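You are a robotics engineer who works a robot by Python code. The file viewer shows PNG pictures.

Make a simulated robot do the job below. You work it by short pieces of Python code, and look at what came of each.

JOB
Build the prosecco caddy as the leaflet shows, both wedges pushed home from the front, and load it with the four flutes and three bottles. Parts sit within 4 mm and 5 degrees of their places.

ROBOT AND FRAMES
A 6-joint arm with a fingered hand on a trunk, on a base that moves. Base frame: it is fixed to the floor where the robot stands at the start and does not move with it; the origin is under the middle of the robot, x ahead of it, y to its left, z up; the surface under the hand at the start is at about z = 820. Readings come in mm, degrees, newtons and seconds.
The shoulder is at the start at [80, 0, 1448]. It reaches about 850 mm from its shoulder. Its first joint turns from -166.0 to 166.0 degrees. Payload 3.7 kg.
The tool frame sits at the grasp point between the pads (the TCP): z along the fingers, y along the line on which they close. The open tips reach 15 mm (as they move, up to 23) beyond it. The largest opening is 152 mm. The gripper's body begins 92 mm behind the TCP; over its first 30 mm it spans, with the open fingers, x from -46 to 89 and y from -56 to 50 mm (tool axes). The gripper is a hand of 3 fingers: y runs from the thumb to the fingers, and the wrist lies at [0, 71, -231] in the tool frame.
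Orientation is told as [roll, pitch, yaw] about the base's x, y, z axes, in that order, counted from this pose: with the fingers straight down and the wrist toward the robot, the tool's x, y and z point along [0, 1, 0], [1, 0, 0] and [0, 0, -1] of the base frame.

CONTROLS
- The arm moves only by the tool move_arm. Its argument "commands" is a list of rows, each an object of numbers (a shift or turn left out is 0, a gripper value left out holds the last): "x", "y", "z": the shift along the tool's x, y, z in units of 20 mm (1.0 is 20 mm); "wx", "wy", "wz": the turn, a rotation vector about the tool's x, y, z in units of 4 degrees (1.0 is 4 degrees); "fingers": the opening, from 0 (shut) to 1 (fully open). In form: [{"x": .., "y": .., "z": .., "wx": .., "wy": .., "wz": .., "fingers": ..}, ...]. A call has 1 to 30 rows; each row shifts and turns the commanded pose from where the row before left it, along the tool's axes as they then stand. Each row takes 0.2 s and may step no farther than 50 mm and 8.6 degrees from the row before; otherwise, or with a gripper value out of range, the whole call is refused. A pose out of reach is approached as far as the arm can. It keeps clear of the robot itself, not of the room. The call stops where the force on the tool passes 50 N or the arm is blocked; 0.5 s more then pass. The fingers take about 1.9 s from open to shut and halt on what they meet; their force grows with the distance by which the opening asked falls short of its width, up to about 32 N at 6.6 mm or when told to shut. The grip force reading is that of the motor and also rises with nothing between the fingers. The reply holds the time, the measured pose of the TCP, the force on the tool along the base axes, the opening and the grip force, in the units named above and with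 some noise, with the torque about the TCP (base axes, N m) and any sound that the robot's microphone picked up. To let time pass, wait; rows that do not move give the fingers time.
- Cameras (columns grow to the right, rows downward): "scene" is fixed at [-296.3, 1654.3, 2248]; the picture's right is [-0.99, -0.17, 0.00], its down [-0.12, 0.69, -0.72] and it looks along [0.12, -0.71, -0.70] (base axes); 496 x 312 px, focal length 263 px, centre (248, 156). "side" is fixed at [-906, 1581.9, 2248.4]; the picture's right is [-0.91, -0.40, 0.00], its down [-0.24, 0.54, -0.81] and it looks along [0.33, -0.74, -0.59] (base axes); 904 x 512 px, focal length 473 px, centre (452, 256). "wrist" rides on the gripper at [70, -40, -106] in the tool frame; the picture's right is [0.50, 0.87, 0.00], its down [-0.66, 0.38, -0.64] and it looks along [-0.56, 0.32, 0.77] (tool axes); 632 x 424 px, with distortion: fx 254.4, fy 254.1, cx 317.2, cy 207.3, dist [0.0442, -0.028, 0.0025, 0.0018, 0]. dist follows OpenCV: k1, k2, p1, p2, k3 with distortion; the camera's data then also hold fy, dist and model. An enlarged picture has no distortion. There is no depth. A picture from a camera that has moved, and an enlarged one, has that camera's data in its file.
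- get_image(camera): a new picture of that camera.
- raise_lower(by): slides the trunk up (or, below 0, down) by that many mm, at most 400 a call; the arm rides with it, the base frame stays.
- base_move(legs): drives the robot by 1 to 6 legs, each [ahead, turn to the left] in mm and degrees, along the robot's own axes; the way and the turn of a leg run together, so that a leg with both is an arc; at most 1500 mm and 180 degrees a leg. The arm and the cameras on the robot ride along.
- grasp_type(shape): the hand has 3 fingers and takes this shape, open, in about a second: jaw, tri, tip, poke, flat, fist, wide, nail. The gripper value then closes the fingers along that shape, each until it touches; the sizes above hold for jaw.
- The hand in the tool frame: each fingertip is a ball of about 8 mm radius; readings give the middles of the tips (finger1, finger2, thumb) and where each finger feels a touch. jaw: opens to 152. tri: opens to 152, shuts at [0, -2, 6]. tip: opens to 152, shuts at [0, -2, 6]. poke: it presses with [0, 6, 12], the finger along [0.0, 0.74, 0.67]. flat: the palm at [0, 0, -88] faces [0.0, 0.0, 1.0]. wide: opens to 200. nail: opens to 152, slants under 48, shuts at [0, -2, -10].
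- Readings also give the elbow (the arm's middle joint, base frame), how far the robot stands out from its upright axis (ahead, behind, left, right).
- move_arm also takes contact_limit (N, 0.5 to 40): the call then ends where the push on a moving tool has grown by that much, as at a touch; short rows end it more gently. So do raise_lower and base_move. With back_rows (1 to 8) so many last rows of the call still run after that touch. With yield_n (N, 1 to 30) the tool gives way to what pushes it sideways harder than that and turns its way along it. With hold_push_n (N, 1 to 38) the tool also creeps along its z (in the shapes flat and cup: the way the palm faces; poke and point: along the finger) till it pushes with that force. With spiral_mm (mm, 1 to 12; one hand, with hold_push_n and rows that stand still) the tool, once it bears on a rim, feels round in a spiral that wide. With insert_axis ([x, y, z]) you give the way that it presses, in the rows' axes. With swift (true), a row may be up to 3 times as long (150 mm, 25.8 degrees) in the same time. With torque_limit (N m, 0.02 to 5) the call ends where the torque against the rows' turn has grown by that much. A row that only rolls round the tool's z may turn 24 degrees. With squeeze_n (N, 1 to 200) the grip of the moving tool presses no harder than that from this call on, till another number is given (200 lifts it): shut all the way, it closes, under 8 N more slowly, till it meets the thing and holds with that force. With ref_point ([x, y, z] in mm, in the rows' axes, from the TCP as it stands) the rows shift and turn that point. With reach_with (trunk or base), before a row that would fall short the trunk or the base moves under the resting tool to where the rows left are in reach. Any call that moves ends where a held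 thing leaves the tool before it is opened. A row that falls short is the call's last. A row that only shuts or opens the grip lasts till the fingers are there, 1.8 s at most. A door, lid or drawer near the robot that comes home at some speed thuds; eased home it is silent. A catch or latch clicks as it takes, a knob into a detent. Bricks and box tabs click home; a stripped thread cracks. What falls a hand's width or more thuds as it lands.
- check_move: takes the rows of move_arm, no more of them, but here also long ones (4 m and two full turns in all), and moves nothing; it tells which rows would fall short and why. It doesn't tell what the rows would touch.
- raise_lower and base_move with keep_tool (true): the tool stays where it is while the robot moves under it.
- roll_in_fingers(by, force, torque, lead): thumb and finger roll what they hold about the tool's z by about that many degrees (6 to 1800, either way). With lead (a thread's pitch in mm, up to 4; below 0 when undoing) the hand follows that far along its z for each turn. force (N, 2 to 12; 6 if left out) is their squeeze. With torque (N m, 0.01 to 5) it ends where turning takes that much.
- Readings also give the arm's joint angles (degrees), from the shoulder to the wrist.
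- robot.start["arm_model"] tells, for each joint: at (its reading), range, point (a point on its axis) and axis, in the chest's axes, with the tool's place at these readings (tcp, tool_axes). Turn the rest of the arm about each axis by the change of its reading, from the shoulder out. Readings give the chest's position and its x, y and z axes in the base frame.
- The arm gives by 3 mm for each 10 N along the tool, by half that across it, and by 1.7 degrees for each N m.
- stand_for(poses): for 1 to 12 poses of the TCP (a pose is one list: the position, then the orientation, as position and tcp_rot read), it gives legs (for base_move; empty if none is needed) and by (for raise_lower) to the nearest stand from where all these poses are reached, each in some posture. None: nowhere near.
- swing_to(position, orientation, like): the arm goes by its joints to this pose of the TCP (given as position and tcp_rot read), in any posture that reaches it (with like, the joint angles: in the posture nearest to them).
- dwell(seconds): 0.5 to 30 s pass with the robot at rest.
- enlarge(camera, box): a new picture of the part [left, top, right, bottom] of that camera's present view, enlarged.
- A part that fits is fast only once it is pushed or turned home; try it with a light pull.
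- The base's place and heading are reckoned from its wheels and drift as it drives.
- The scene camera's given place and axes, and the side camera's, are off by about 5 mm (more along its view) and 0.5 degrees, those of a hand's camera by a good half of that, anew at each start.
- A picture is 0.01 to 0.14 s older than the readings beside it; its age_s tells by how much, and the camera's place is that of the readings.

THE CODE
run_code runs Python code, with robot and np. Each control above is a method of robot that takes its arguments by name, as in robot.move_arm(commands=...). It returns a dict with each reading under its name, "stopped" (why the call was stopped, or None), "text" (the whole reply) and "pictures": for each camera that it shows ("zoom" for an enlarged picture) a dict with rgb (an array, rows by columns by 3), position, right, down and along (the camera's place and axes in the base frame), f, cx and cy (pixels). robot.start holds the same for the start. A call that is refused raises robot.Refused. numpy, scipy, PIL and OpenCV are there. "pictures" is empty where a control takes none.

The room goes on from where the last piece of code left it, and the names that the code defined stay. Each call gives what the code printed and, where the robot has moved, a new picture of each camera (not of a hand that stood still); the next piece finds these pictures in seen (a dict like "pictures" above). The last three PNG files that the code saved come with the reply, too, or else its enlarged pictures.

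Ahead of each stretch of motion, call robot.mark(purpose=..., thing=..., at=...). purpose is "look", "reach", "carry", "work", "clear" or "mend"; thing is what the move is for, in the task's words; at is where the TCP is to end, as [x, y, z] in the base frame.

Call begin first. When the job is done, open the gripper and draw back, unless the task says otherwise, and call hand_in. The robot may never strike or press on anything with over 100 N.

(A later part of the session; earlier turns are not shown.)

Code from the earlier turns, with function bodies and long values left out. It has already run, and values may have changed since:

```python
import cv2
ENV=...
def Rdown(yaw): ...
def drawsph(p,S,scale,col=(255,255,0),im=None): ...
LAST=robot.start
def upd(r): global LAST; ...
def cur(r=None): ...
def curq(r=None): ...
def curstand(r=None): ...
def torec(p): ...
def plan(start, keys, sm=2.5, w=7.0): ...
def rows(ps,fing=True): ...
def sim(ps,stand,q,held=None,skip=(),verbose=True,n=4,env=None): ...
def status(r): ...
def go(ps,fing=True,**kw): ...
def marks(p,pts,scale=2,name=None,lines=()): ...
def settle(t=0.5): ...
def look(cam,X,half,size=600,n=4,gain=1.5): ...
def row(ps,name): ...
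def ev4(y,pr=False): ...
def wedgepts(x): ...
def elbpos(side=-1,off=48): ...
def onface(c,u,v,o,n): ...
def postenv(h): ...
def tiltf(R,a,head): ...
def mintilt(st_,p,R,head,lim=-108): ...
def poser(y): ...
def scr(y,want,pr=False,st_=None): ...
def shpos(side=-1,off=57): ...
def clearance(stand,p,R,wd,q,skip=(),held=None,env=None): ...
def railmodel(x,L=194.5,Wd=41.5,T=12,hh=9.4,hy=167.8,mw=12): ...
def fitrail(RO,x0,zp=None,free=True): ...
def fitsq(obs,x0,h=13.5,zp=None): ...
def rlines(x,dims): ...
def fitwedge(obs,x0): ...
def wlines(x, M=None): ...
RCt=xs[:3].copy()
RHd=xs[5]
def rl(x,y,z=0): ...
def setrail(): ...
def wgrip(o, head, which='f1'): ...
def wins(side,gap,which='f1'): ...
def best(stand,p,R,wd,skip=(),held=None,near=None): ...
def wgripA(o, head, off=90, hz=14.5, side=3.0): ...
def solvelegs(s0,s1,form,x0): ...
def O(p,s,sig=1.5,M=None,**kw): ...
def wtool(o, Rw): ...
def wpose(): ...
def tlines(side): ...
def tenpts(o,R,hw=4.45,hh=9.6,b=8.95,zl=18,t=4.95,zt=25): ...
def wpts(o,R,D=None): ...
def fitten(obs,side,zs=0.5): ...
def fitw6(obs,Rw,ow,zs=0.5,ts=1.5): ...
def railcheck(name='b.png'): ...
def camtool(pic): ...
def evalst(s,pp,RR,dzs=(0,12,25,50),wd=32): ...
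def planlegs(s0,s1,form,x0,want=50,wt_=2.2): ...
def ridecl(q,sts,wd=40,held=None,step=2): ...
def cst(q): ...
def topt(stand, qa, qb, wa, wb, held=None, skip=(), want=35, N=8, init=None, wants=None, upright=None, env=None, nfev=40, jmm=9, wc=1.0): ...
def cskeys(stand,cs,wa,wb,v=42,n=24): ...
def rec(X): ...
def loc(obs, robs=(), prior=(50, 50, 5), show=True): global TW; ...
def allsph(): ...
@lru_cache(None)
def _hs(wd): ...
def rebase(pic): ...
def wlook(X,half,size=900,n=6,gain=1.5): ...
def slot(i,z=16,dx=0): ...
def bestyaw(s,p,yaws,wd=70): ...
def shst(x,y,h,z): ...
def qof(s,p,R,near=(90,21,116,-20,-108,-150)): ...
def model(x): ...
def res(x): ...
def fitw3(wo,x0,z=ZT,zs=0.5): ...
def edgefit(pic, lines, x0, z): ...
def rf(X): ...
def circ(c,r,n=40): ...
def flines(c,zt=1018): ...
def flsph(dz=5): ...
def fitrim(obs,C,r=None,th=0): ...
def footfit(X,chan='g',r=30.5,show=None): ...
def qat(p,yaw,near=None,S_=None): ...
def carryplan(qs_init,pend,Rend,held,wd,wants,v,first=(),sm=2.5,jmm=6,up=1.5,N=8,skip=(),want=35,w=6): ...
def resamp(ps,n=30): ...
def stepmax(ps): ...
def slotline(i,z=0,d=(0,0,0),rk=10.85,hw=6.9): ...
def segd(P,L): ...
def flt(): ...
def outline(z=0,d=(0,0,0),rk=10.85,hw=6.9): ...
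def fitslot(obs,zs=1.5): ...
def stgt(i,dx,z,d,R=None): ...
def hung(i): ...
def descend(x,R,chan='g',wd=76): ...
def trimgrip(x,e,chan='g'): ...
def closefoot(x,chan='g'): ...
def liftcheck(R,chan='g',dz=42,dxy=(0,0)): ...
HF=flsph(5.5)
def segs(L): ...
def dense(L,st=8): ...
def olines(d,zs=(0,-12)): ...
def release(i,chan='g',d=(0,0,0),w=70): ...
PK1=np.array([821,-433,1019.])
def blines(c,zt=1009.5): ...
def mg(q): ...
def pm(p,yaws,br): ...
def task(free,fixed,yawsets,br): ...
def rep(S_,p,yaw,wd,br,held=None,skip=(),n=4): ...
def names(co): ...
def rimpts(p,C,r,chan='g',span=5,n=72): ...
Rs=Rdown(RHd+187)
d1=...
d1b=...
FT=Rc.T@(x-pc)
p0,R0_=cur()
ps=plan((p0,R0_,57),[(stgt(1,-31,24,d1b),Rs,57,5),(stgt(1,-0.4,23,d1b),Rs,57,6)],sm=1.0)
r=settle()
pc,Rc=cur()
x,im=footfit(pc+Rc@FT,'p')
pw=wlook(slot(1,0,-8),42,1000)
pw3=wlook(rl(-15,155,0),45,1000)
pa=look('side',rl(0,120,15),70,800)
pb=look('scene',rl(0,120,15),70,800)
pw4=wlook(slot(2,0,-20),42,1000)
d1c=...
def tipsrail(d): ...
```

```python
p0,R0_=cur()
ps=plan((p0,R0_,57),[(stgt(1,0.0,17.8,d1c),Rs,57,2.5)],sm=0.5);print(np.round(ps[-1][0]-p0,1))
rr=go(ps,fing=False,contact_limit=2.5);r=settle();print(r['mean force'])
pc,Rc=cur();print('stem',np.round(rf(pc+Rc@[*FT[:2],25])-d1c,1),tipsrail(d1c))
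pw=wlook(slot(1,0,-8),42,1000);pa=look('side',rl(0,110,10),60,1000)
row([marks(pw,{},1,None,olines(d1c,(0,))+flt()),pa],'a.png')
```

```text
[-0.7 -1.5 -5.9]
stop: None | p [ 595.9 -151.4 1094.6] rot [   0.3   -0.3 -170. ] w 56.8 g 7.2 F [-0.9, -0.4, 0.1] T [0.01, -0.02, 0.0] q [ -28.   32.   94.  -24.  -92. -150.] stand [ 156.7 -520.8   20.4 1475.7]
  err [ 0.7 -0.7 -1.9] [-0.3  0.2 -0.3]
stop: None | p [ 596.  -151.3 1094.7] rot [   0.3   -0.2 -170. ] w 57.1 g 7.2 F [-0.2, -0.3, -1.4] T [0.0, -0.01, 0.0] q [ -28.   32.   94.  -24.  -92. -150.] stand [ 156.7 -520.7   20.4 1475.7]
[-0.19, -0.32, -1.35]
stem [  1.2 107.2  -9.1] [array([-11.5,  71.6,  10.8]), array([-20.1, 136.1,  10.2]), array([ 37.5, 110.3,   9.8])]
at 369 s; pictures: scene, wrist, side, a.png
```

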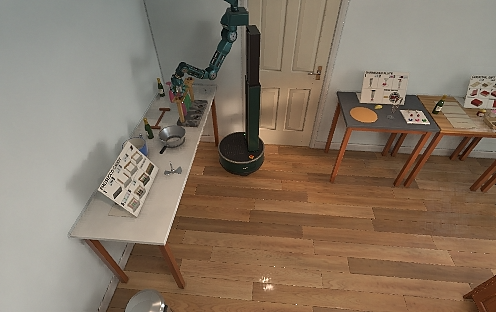

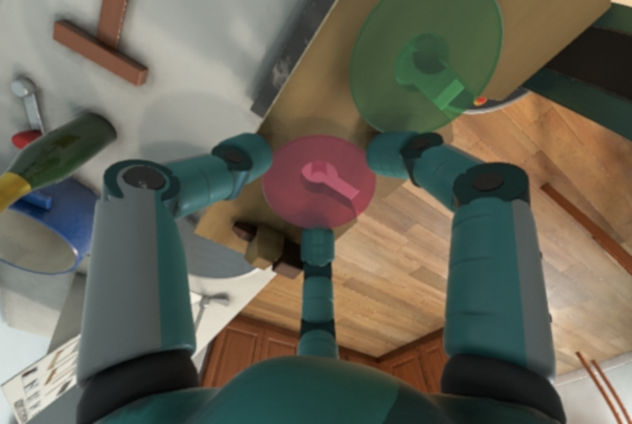

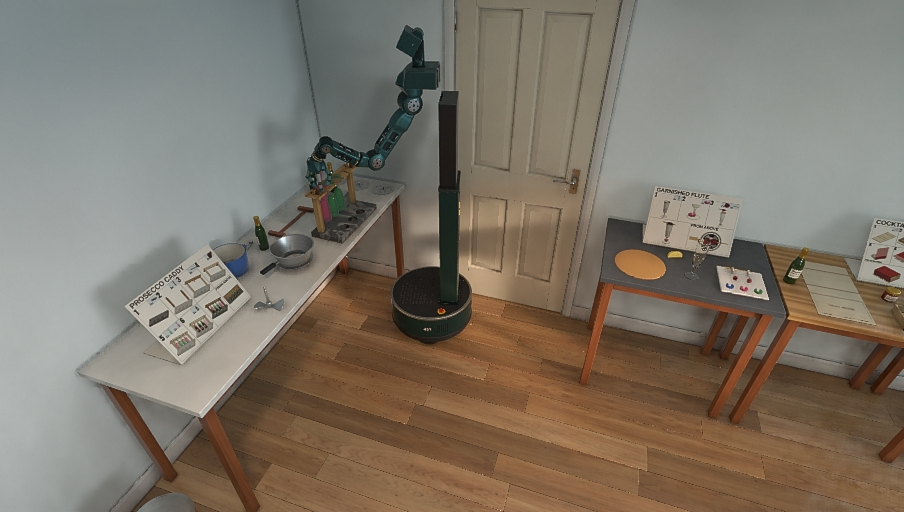

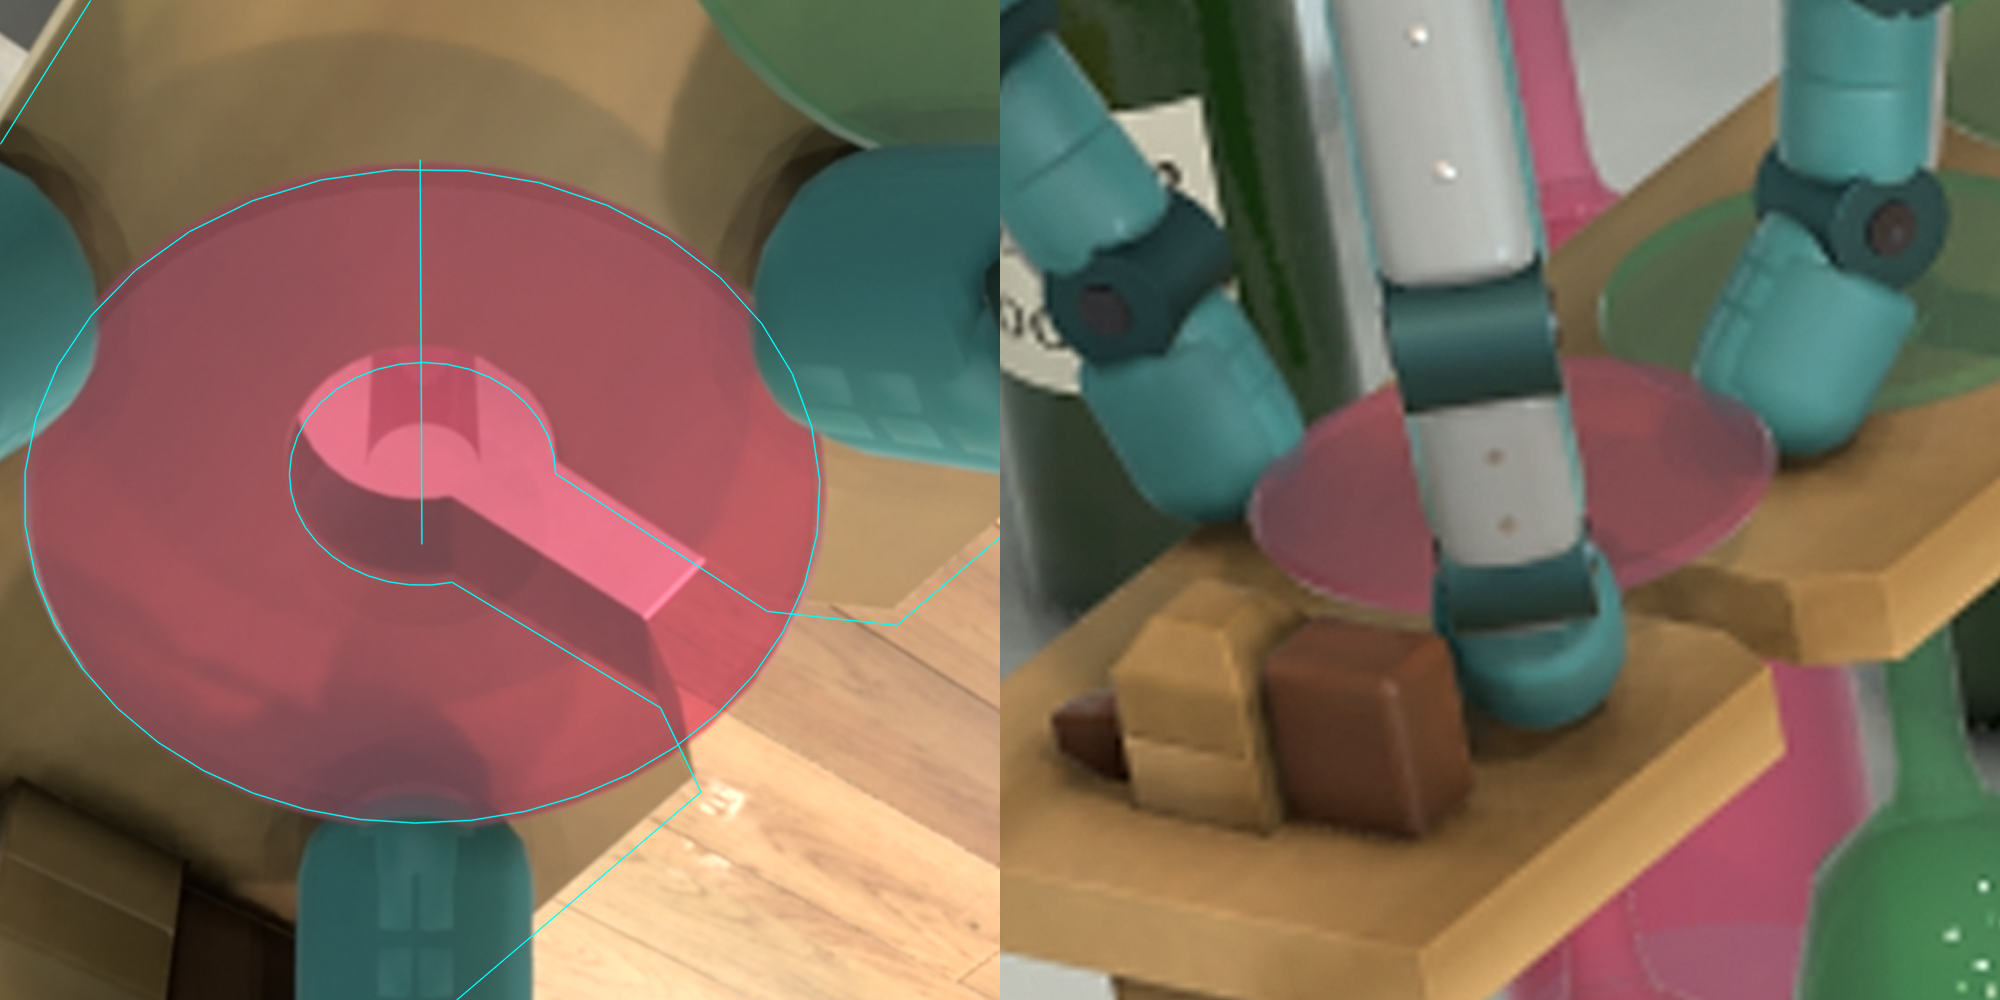

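```python
def release2(i,chan,d):
    robot.mark(purpose='clear',thing='pink flute',at=torec(slot(i,50)))
    r=upd(robot.move_arm(commands=[{'fingers':63/152},{},{'z':-0.15,'fingers':66.5/152}]));status(r);print([l for l in r['text'].split('\n') if 'sound' in l.lower() or 'heard' in l.lower()])
    r=settle();print(r['mean force'],r.get('touch'))
    x,im=footfit(slot(i,3),chan);print('foot in rail',np.round(rf(x)-d,1))
    pa=look('side',slot(i,-90,0),130,700);pb=look('scene',slot(i,-90,0),130,700)
    Lf=flines(slot(i,0),RCt[2]+3)
    row([cv2.resize(im,(650,650)),cv2.resize(marks(pa,{},1,None,Lf),(650,650)),cv2.resize(marks(pb,{},1,None,Lf),(650,650))],'a.png')
release2(1,'p',d1c);ENV['hung1']=hung(1)
```

```text
stop: None | p [ 594.4 -151.  1100.1] rot [   0.2   -0.3 -169.6] w 66.1 g 0.1 F [-0.2, 0.4, 0.5] T [-0.02, -0.02, 0.03] q [ -28.   32.   94.  -23.  -93. -150.] stand [ 156.5 -520.9   20.4 1475.7]
[]
stop: None | p [ 594.9 -151.  1099.7] rot [   0.3   -0.3 -169.5] w 66.1 g 0.0 F [-0.1, -0.3, 0.0] T [0.02, 0.0, 0.02] q [ -28.   32.   94.  -23.  -92. -150.] stand [ 156.6 -520.9   20.4 1475.7]
[0.01, 0.01, -0.27] None
foot [ 596.6 -151.8 1085.2] e 0.8 31 in tool [ 1.  -1.6 14.5] minus tcp [  1.7  -0.8 -14.5]
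foot in rail [  2.7 105.5   6.5]
at 371 s; pictures: scene, wrist, side, a.png
```

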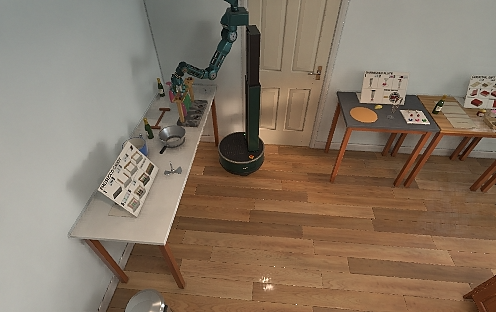

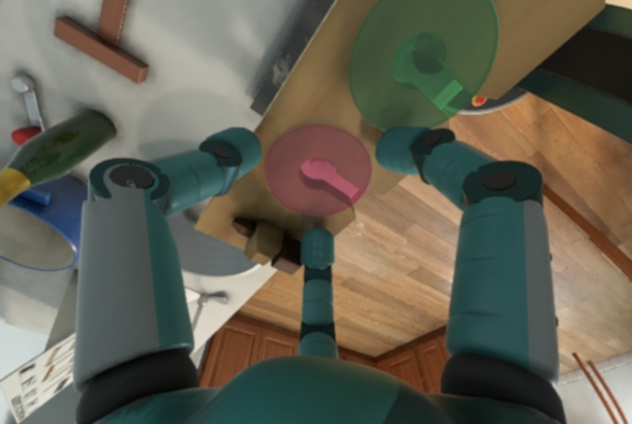

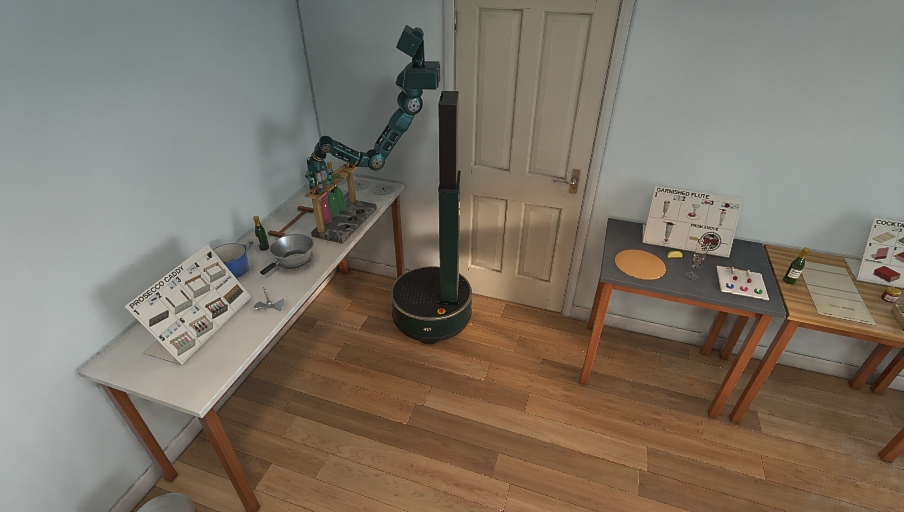

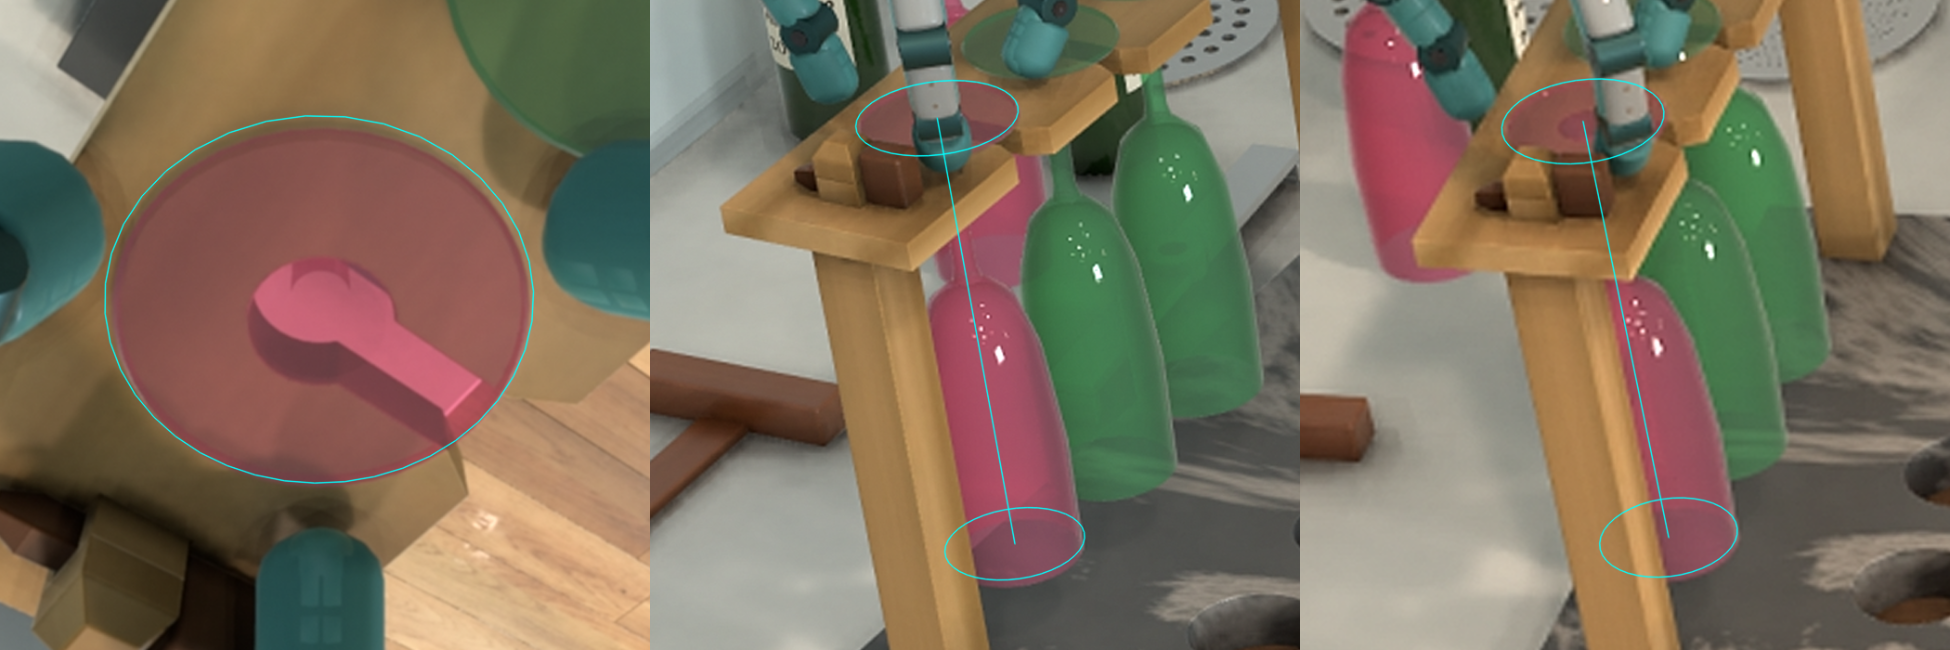

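```python
S=curstand();p0,R0_=cur();q0=curq();Rg=Rdown(153)
p1=p0+[0,0,30];qa=best(S,p1,R0_,67,(),None,q0)[0]
pg=PK1+[0,0,50];qb=best(S,pg,Rg,84,(),None,np.array([13,46,49,-27,-65,-136.]))[0]
csx=topt(S,qa,qb,67,84,want=45,N=6,wants={('wedgeL','fing'):25,('tenL','fing'):25,('rail','fing'):35,('hung1','fing'):32,('hung2','fing'):32,('hung3','fing'):32,('pink1','fing'):38},nfev=25,jmm=8)
ps=plan((p0,R0_,67),[(p0+[0,0,12],R0_,67,14),(p1,R0_,67,20)]+cskeys(S,csx,67,84,[32,44,44,30]),sm=2,w=7.5)
print(stepmax(ps));r=sim(ps,S,q0,n=10)
for i in range(0,len(ps),2): print(i,np.round(ps[i][0]),np.round(ps[i][1][:,2],2),np.round(r['qs'][i]))
d=dict(r['cls']);assert all(v[0]>25 or v[1]<=2 for v in d.values())
robot.mark(purpose='reach',thing='pink flute',at=torec(PK1+[0,0,6]))
rr=go(ps);settle()
x,im=footfit(PK1,'p');pa=look('side',x+[0,0,20],120,700)
row([im,drawsph(pa,allsph(),1)],'a.png')
```

```text
topt cost 105
(np.float64(41.14667635283828), np.float64(4.8985453269241646))
  rows 14 max step 5 jm 18 min|q5| 72 q0 [ -28.   32.   94.  -23.  -93. -151.] q1 [  10.   47.   58.  -24.  -72. -142.]
   [('hung2/fing', 5, 0), ('rail/fing', 6, 0), ('hung1/fing', 7, 0), ('wedgeL/fing', 8, 0), ('tenL/fing', 13, 0), ('postL/fing', 23, 0), ('hung3/fing', 36, 6), ('pink1/fing', 40, 13), ('column/arm', 69, 0), ('tenL/hand', 78, 0)]
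0 [ 595. -151. 1100.] [-0.   -0.01 -1.  ] [ -28.   32.   94.  -23.  -93. -151.]
2 [ 595. -151. 1114.] [-0.   -0.01 -1.  ] [ -28.   33.   95.  -23.  -95. -152.]
4 [ 623. -178. 1129.] [-0.03 -0.02 -1.  ] [ -23.   36.   94.  -23.  -98. -152.]
6 [ 673. -233. 1125.] [-0.07 -0.03 -1.  ] [ -15.   39.   88.  -23.  -97. -150.]
8 [ 720. -291. 1111.] [-0.09 -0.03 -1.  ] [  -7.   41.   80.  -24.  -93. -149.]
10 [ 768. -354. 1092.] [-0.07 -0.02 -1.  ] [   1.   44.   70.  -24.  -85. -146.]
12 [ 805. -409. 1076.] [-0.03 -0.01 -1.  ] [   8.   46.   62.  -24.  -77. -144.]
14 [ 821. -433. 1069.] [ 0.  0. -1.] [  10.   47.   58.  -24.  -72. -142.]
stop: None | p [ 823.2 -435.9 1069.3] rot [ -0.5   0.  152.8] w 83.0 g 0.2 F [0.1, 0.0, -0.1] T [-0.03, 0.02, 0.02] q [  11.   46.   58.  -23.  -72. -142.] stand [ 156.7 -521.    20.4 1475.7]
  err [ 2.2 -3.   0.3] [ 0.4 -0.2 -0.2]
stop: None | p [ 822.9 -435.6 1069.2] rot [ -0.5   0.1 152.8] w 83.0 g 0.0 F [0.1, 0.7, 0.0] T [0.01, -0.03, 0.0] q [  11.   46.   59.  -24.  -72. -142.] stand [ 156.7 -521.1   20.4 1475.7]
foot [ 822.2 -432.1 1019.3] e 0.04 49 in tool [-2.3  2.3 49.9] minus tcp [ -0.7   3.5 -49.9]
at 374 s; pictures: scene, wrist, side, a.png
```

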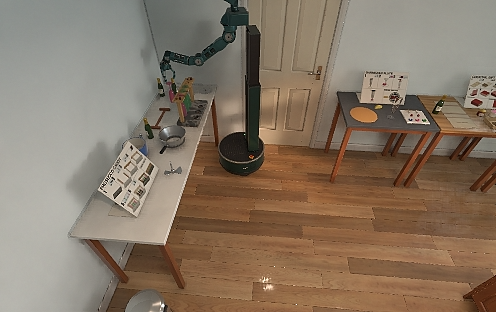

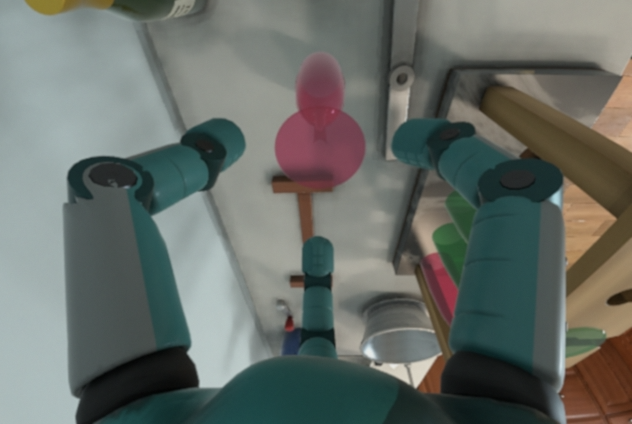

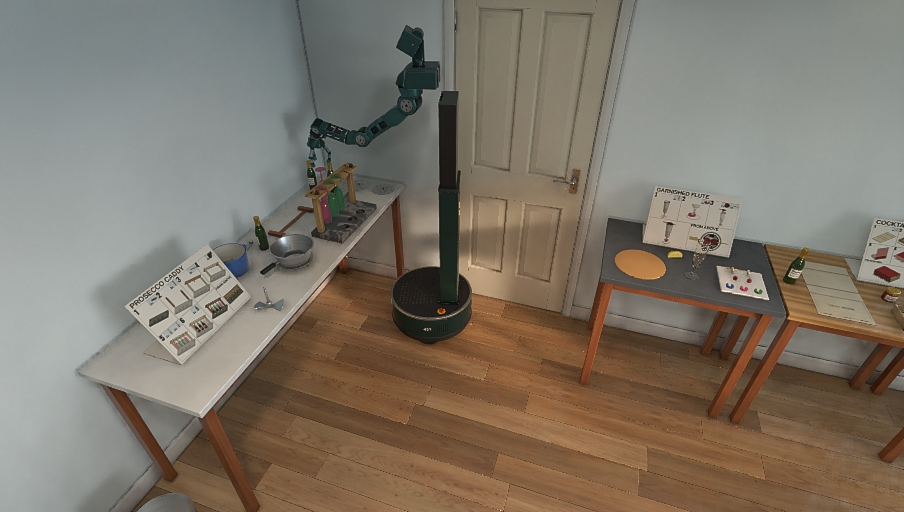

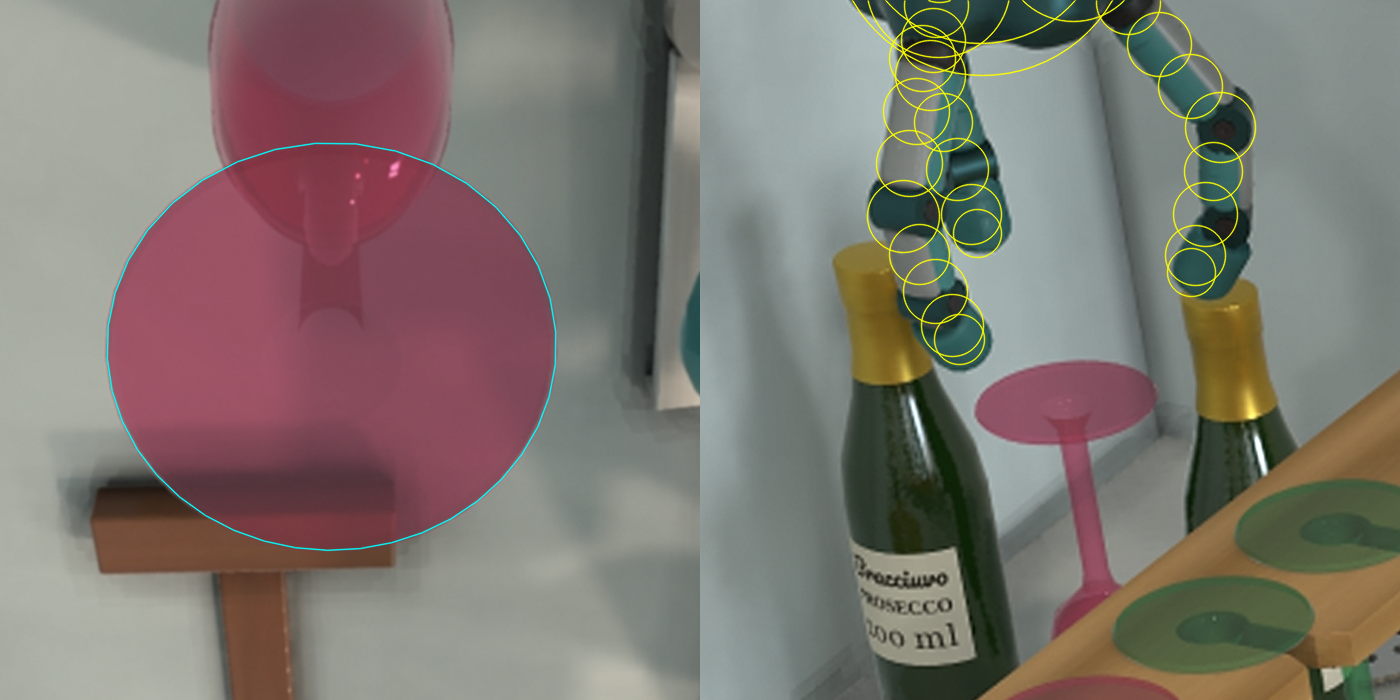

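```python
x,im,e=descend(x,Rg,'p')
if not (np.hypot(e[0],e[1])<2.0 and 4.2<e[2]<6.8): x,im,e=trimgrip(x,e,'p')
if np.hypot(e[0],e[1])<2.2 and 4.0<e[2]<7: x,im=closefoot(x,'p')
pa=look('side',x-[0,0,30],100,700);row([im,marks(pa,{},1,None,flines(x))],'a.png')
```

```text
stop: None | p [ 820.9 -430.5 1024.6] rot [  0.2   0.  153.1] w 76.1 g 0.0 F [-0.8, -0.7, -0.1] T [-0.01, 0.0, -0.01] q [  10.   46.   50.  -26.  -64. -138.] stand [ 156.6 -521.    20.4 1475.7]
  err [-1.2  1.6 -0.3] [-0.2  0.1  0.1]
stop: None | p [ 821.  -430.6 1024.9] rot [  0.2   0.  153.1] w 76.1 g 0.1 F [0.4, -0.2, -1.0] T [-0.02, -0.03, 0.02] q [  10.   46.   50.  -26.  -64. -138.] stand [ 156.6 -521.1   20.4 1475.7]
foot [ 822.  -432.2 1019.9] e 0.09 62 in tool [ 0.9 -1.6  5. ] minus tcp [ 1.  -1.6 -5. ]
stop: None | p [ 821.3 -430.7 1024.9] rot [  0.2   0.  153.1] w 56.0 g 8.1 F [0.3, -0.1, -0.1] T [-0.02, 0.0, -0.03] q [  10.   46.   49.  -26.  -64. -138.] stand [ 156.6 -521.1   20.4 1475.7]
[[28.3, 16.0, 6.1], [-25.4, 16.3, 6.1], [0.6, -29.3, 5.8]] [0.55, 0.06, 0.48]
foot [ 820.  -430.  1019.6] e 0.15 63 in tool [-0.1  1.5  5.3] minus tcp [-1.3  0.7 -5.3]
at 378 s; pictures: scene, wrist, side, a.png
```

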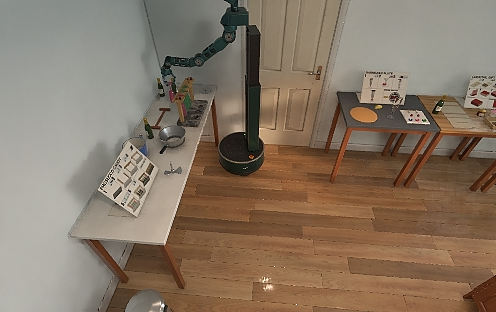

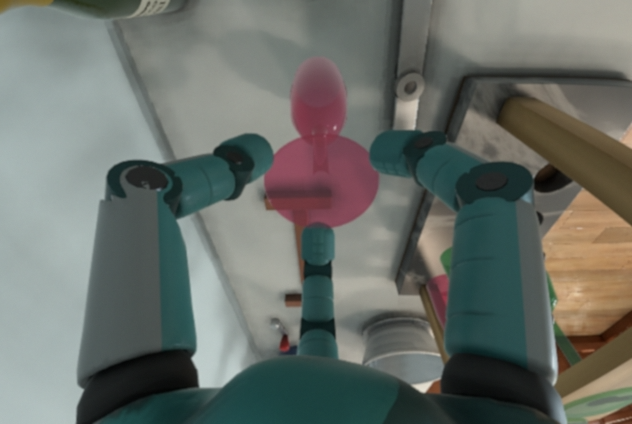

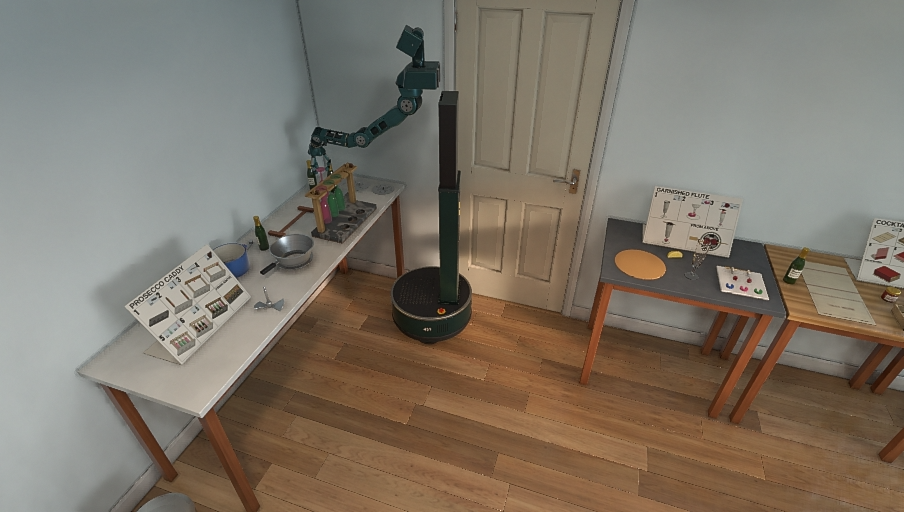

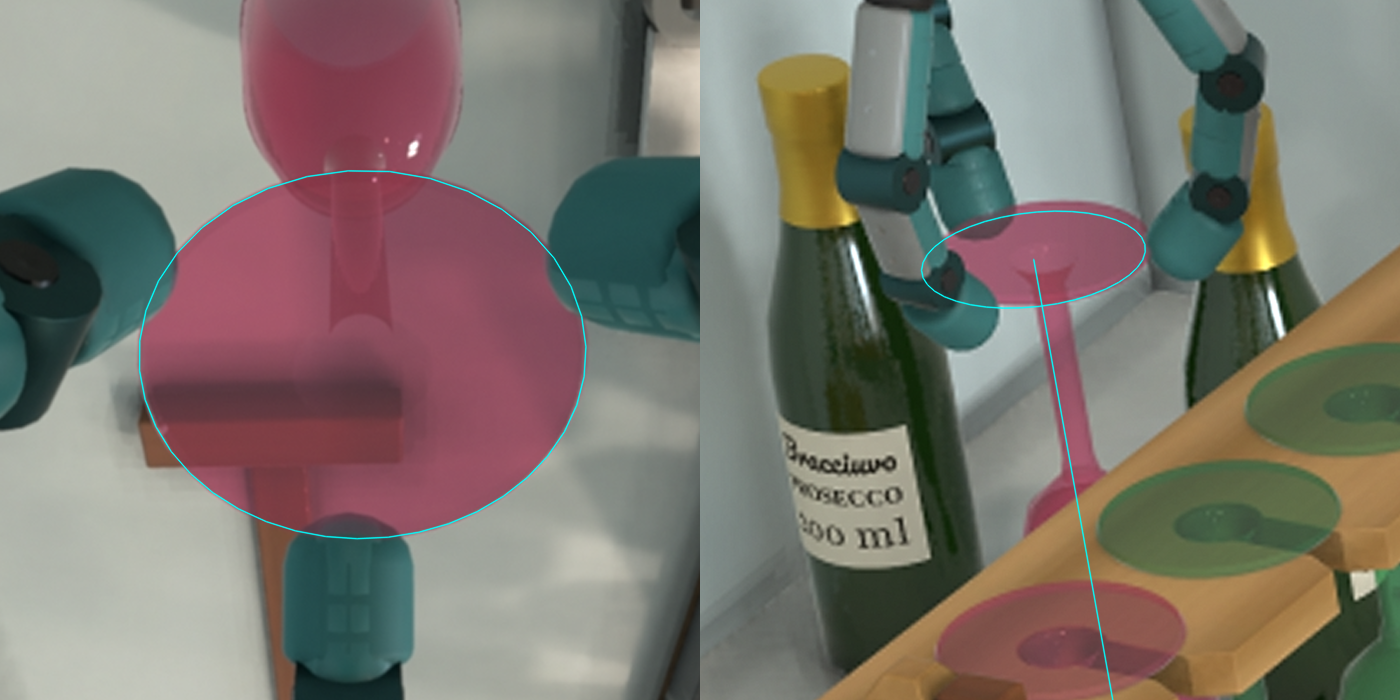

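```python
ENV.pop('pink1',None)
robot.mark(purpose='carry',thing='pink flute',at=torec(slot(4,17)))
e,im,ok=liftcheck(Rg,'p',dz=44,dxy=(-4,-1));print(ok);FT=e.copy()
S=curstand();Rs=Rdown(RHd+173)
Qi=[];
for p,y in [([740,-480,1090],150),([660,-520,1100],145),([580,-525,1102],143),([525,-480,1102],150),([512,-415,1104],163)]:
    Qi.append(best(S,np.array(p,float),Rdown(y),57,(),HF,Qi[-1] if Qi else curq())[0])
ps,r=carryplan(Qi,slot(4,25,-68),Rs,HF,57,{('rail','fing'):22,('rail','held'):32,('postR','held'):40,('hung3','held'):38,('wedgeR','fing'):32,('tenR','fing'):32,('plate','held'):30,('botC','held'):45},[24,36,36,30,26,16],sm=2.2,jmm=7,N=10)
print(stepmax(ps))
for i in range(0,len(ps),2): print(i,np.round(ps[i][0]),np.round(np.degrees(ps[i][1][:2,2]),1),np.round(r['qs'][i]))
print(robot.check_move(commands=rows(ps,False))['text'])
row([im],'a.png')
```

```text
stop: None | p [ 816.  -430.9 1068.8] rot [  0.2   0.  153.1] w 55.7 g 7.2 F [1.0, 0.4, -0.4] T [-0.01, -0.03, 0.01] q [  10.   46.   60.  -24.  -73. -143.] stand [ 156.9 -520.9   20.4 1475.7]
  err [-1.3  0.7 -0.1] [-0.2  0.1  0.1]
stop: None | p [ 816.9 -432.3 1070.1] rot [  0.2   0.  153.1] w 55.7 g 7.6 F [0.0, 0.0, -0.4] T [-0.01, 0.02, 0.01] q [  10.   46.   60.  -24.  -73. -143.] stand [ 156.8 -521.    20.4 1475.7]
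[[28.1, 16.1, 6.2], [-26.8, 16.4, 6.6], [1.4, -28.6, 6.2]] [0.01, -0.18, -1.14]
foot [ 815.5 -431.7 1064.7] e 0.15 64 in tool [0.1 1.5 5.4] minus tcp [-1.4  0.6 -5.4]
True
  topt cost 382
  rows 21 max step 9 jm 4 min|q5| 74 q0 [  10.   46.   60.  -24.  -74. -143.] q1 [  -8.    9.  135.  -21. -107. -161.]
   [('rail/fing', 10, 21), ('rail/held', 21, 21), ('wedgeR/fing', 25, 15), ('tenR/fing', 31, 9), ('plate/held', 33, 14), ('bar/held', 34, 3), ('postR/held', 42, 21), ('hung3/held', 42, 21), ('postR/fing', 43, 8), ('hung3/fing', 44, 21)]
(np.float64(33.99403168529777), np.float64(5.454133752150923))
0 [ 817. -432. 1070.] [-0.1 -0.2] [  10.   46.   60.  -24.  -74. -143.]
2 [ 800. -444. 1074.] [-0.  -0.1] [  11.   42.   68.  -24.  -78. -144.]
4 [ 753. -473. 1083.] [0.2 0. ] [  13.   34.   86.  -25.  -87. -146.]
6 [ 695. -503. 1088.] [ 0.2 -0. ] [  16.   26.  102.  -25.  -95. -148.]
8 [ 633. -523. 1094.] [0.1 0. ] [  18.   18.  118.  -26. -102. -151.]
10 [ 574. -521. 1100.] [ 0.1 -0. ] [  17.   10.  131.  -25. -107. -156.]
12 [ 529. -493. 1095.] [-0.9 -0.3] [  12.    4.  140.  -24. -108. -159.]
14 [ 504. -454. 1089.] [-3.3 -0.9] [   4.    1.  142.  -22. -110. -161.]
16 [ 500. -411. 1100.] [-2.5 -1. ] [  -4.    3.  143.  -21. -111. -163.]
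18 [ 518. -379. 1112.] [ 0.1 -0. ] [  -8.    6.  141.  -19. -110. -164.]
20 [ 537. -370. 1106.] [0.2 0.1] [  -8.    9.  136.  -21. -108. -161.]
every row is in reach
fingertips at the last pose, as now bent (base frame): [[533.0, -390.0, 1095.0], [540.0, -326.0, 1095.0], [590.0, -363.0, 1095.0]]
at 380 s; pictures: scene, wrist, side, a.png
```

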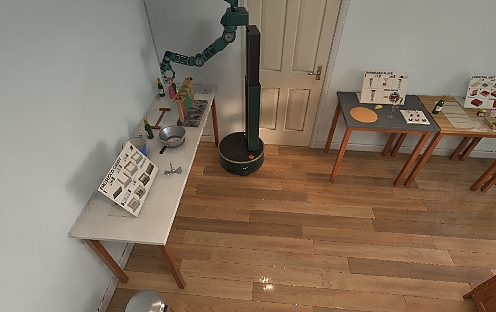

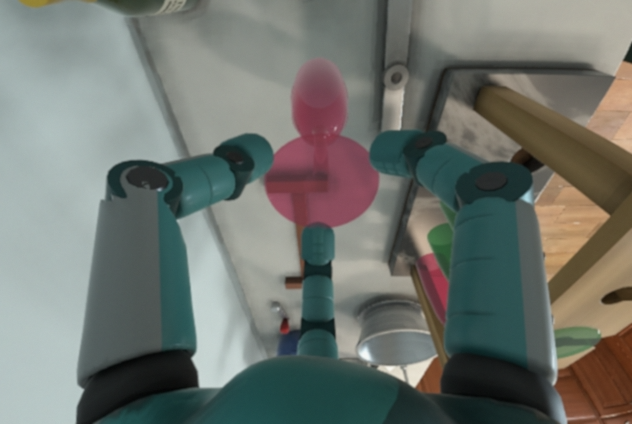

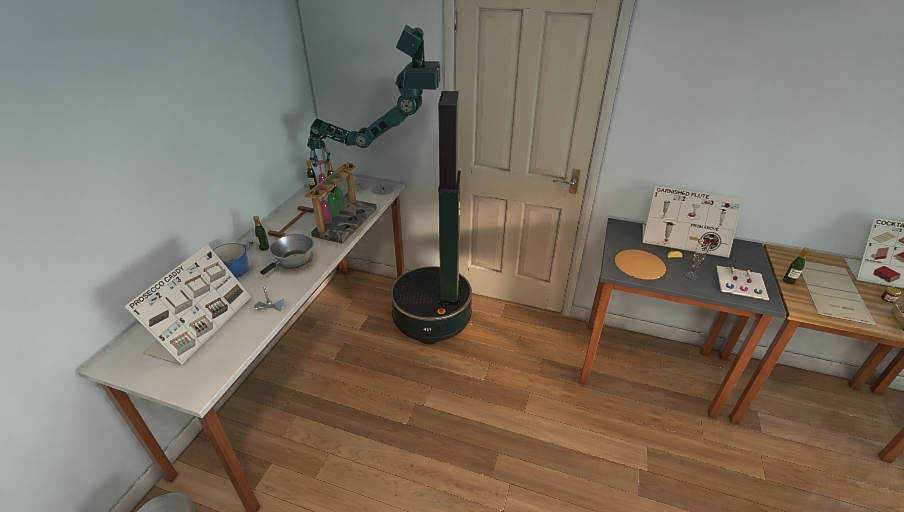

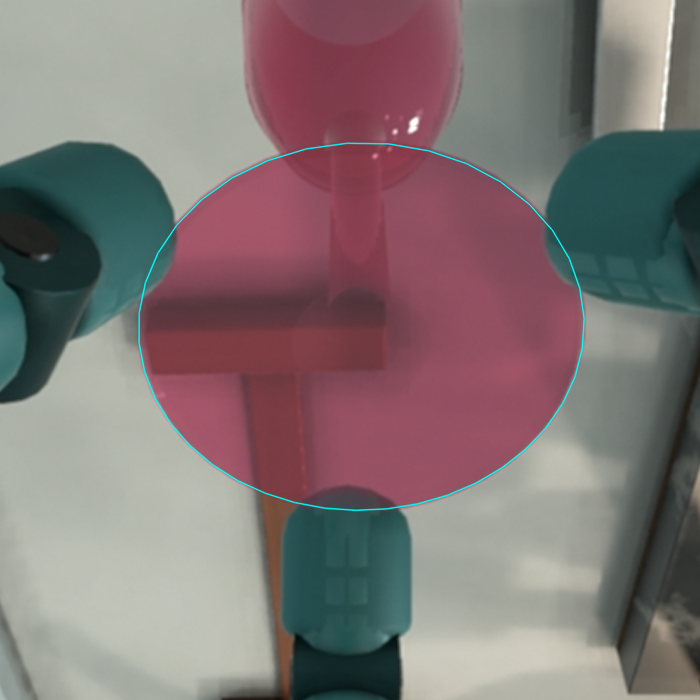

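```python
rr=go(ps,fing=False);r=settle();print(r['touch'],r['mean force'])
pc,Rc=cur();x,im=footfit(pc+Rc@FT,'p');FT=Rc.T@(x-pc)
pw=wlook(slot(4,0,-22),42,1000);pw3=wlook(slot(3,0,-35),45,1000)
row([marks(pw,{},1,None,olines((0,0,0),(0,))+flt()),marks(pw3,{},1,None,olines((0,0,0),(0,)))],'a.png')
pa=look('side',pc-[0,0,100],140,800);pb=look('scene',pc-[0,0,100],140,800);row([marks(pa,{},1,None,flt()),marks(pb,{},1,None,flt())],'b.png')
```

```text
stop: None | p [ 538.4 -370.  1100.6] rot [ -0.2   0.4 176.3] w 55.7 g 7.9 F [-0.3, -0.7, -1.3] T [0.04, -0.05, 0.01] q [  -8.    8.  135.  -21. -106. -160.] stand [ 156.6 -521.    20.4 1475.7]
  err [-1.1  0.1 -3.1] [ 0.2 -0.4  0. ]
stop: None | p [ 538.4 -370.  1100.6] rot [ -0.2   0.4 176.3] w 55.8 g 7.4 F [0.8, 0.5, -0.8] T [0.02, 0.02, 0.01] q [  -8.    8.  135.  -21. -106. -160.] stand [ 156.7 -521.    20.4 1475.7]
[[28.1, 16.3, 6.2], [-26.0, 16.0, 5.9], [0.6, -28.7, 6.3]] [-0.03, -0.22, -1.07]
foot [ 537.1 -369.9 1095.2] e 0.24 65 in tool [0.1 1.3 5.4] minus tcp [-1.3  0.  -5.4]
at 385 s; pictures: scene, wrist, side, a.png, b.png
```

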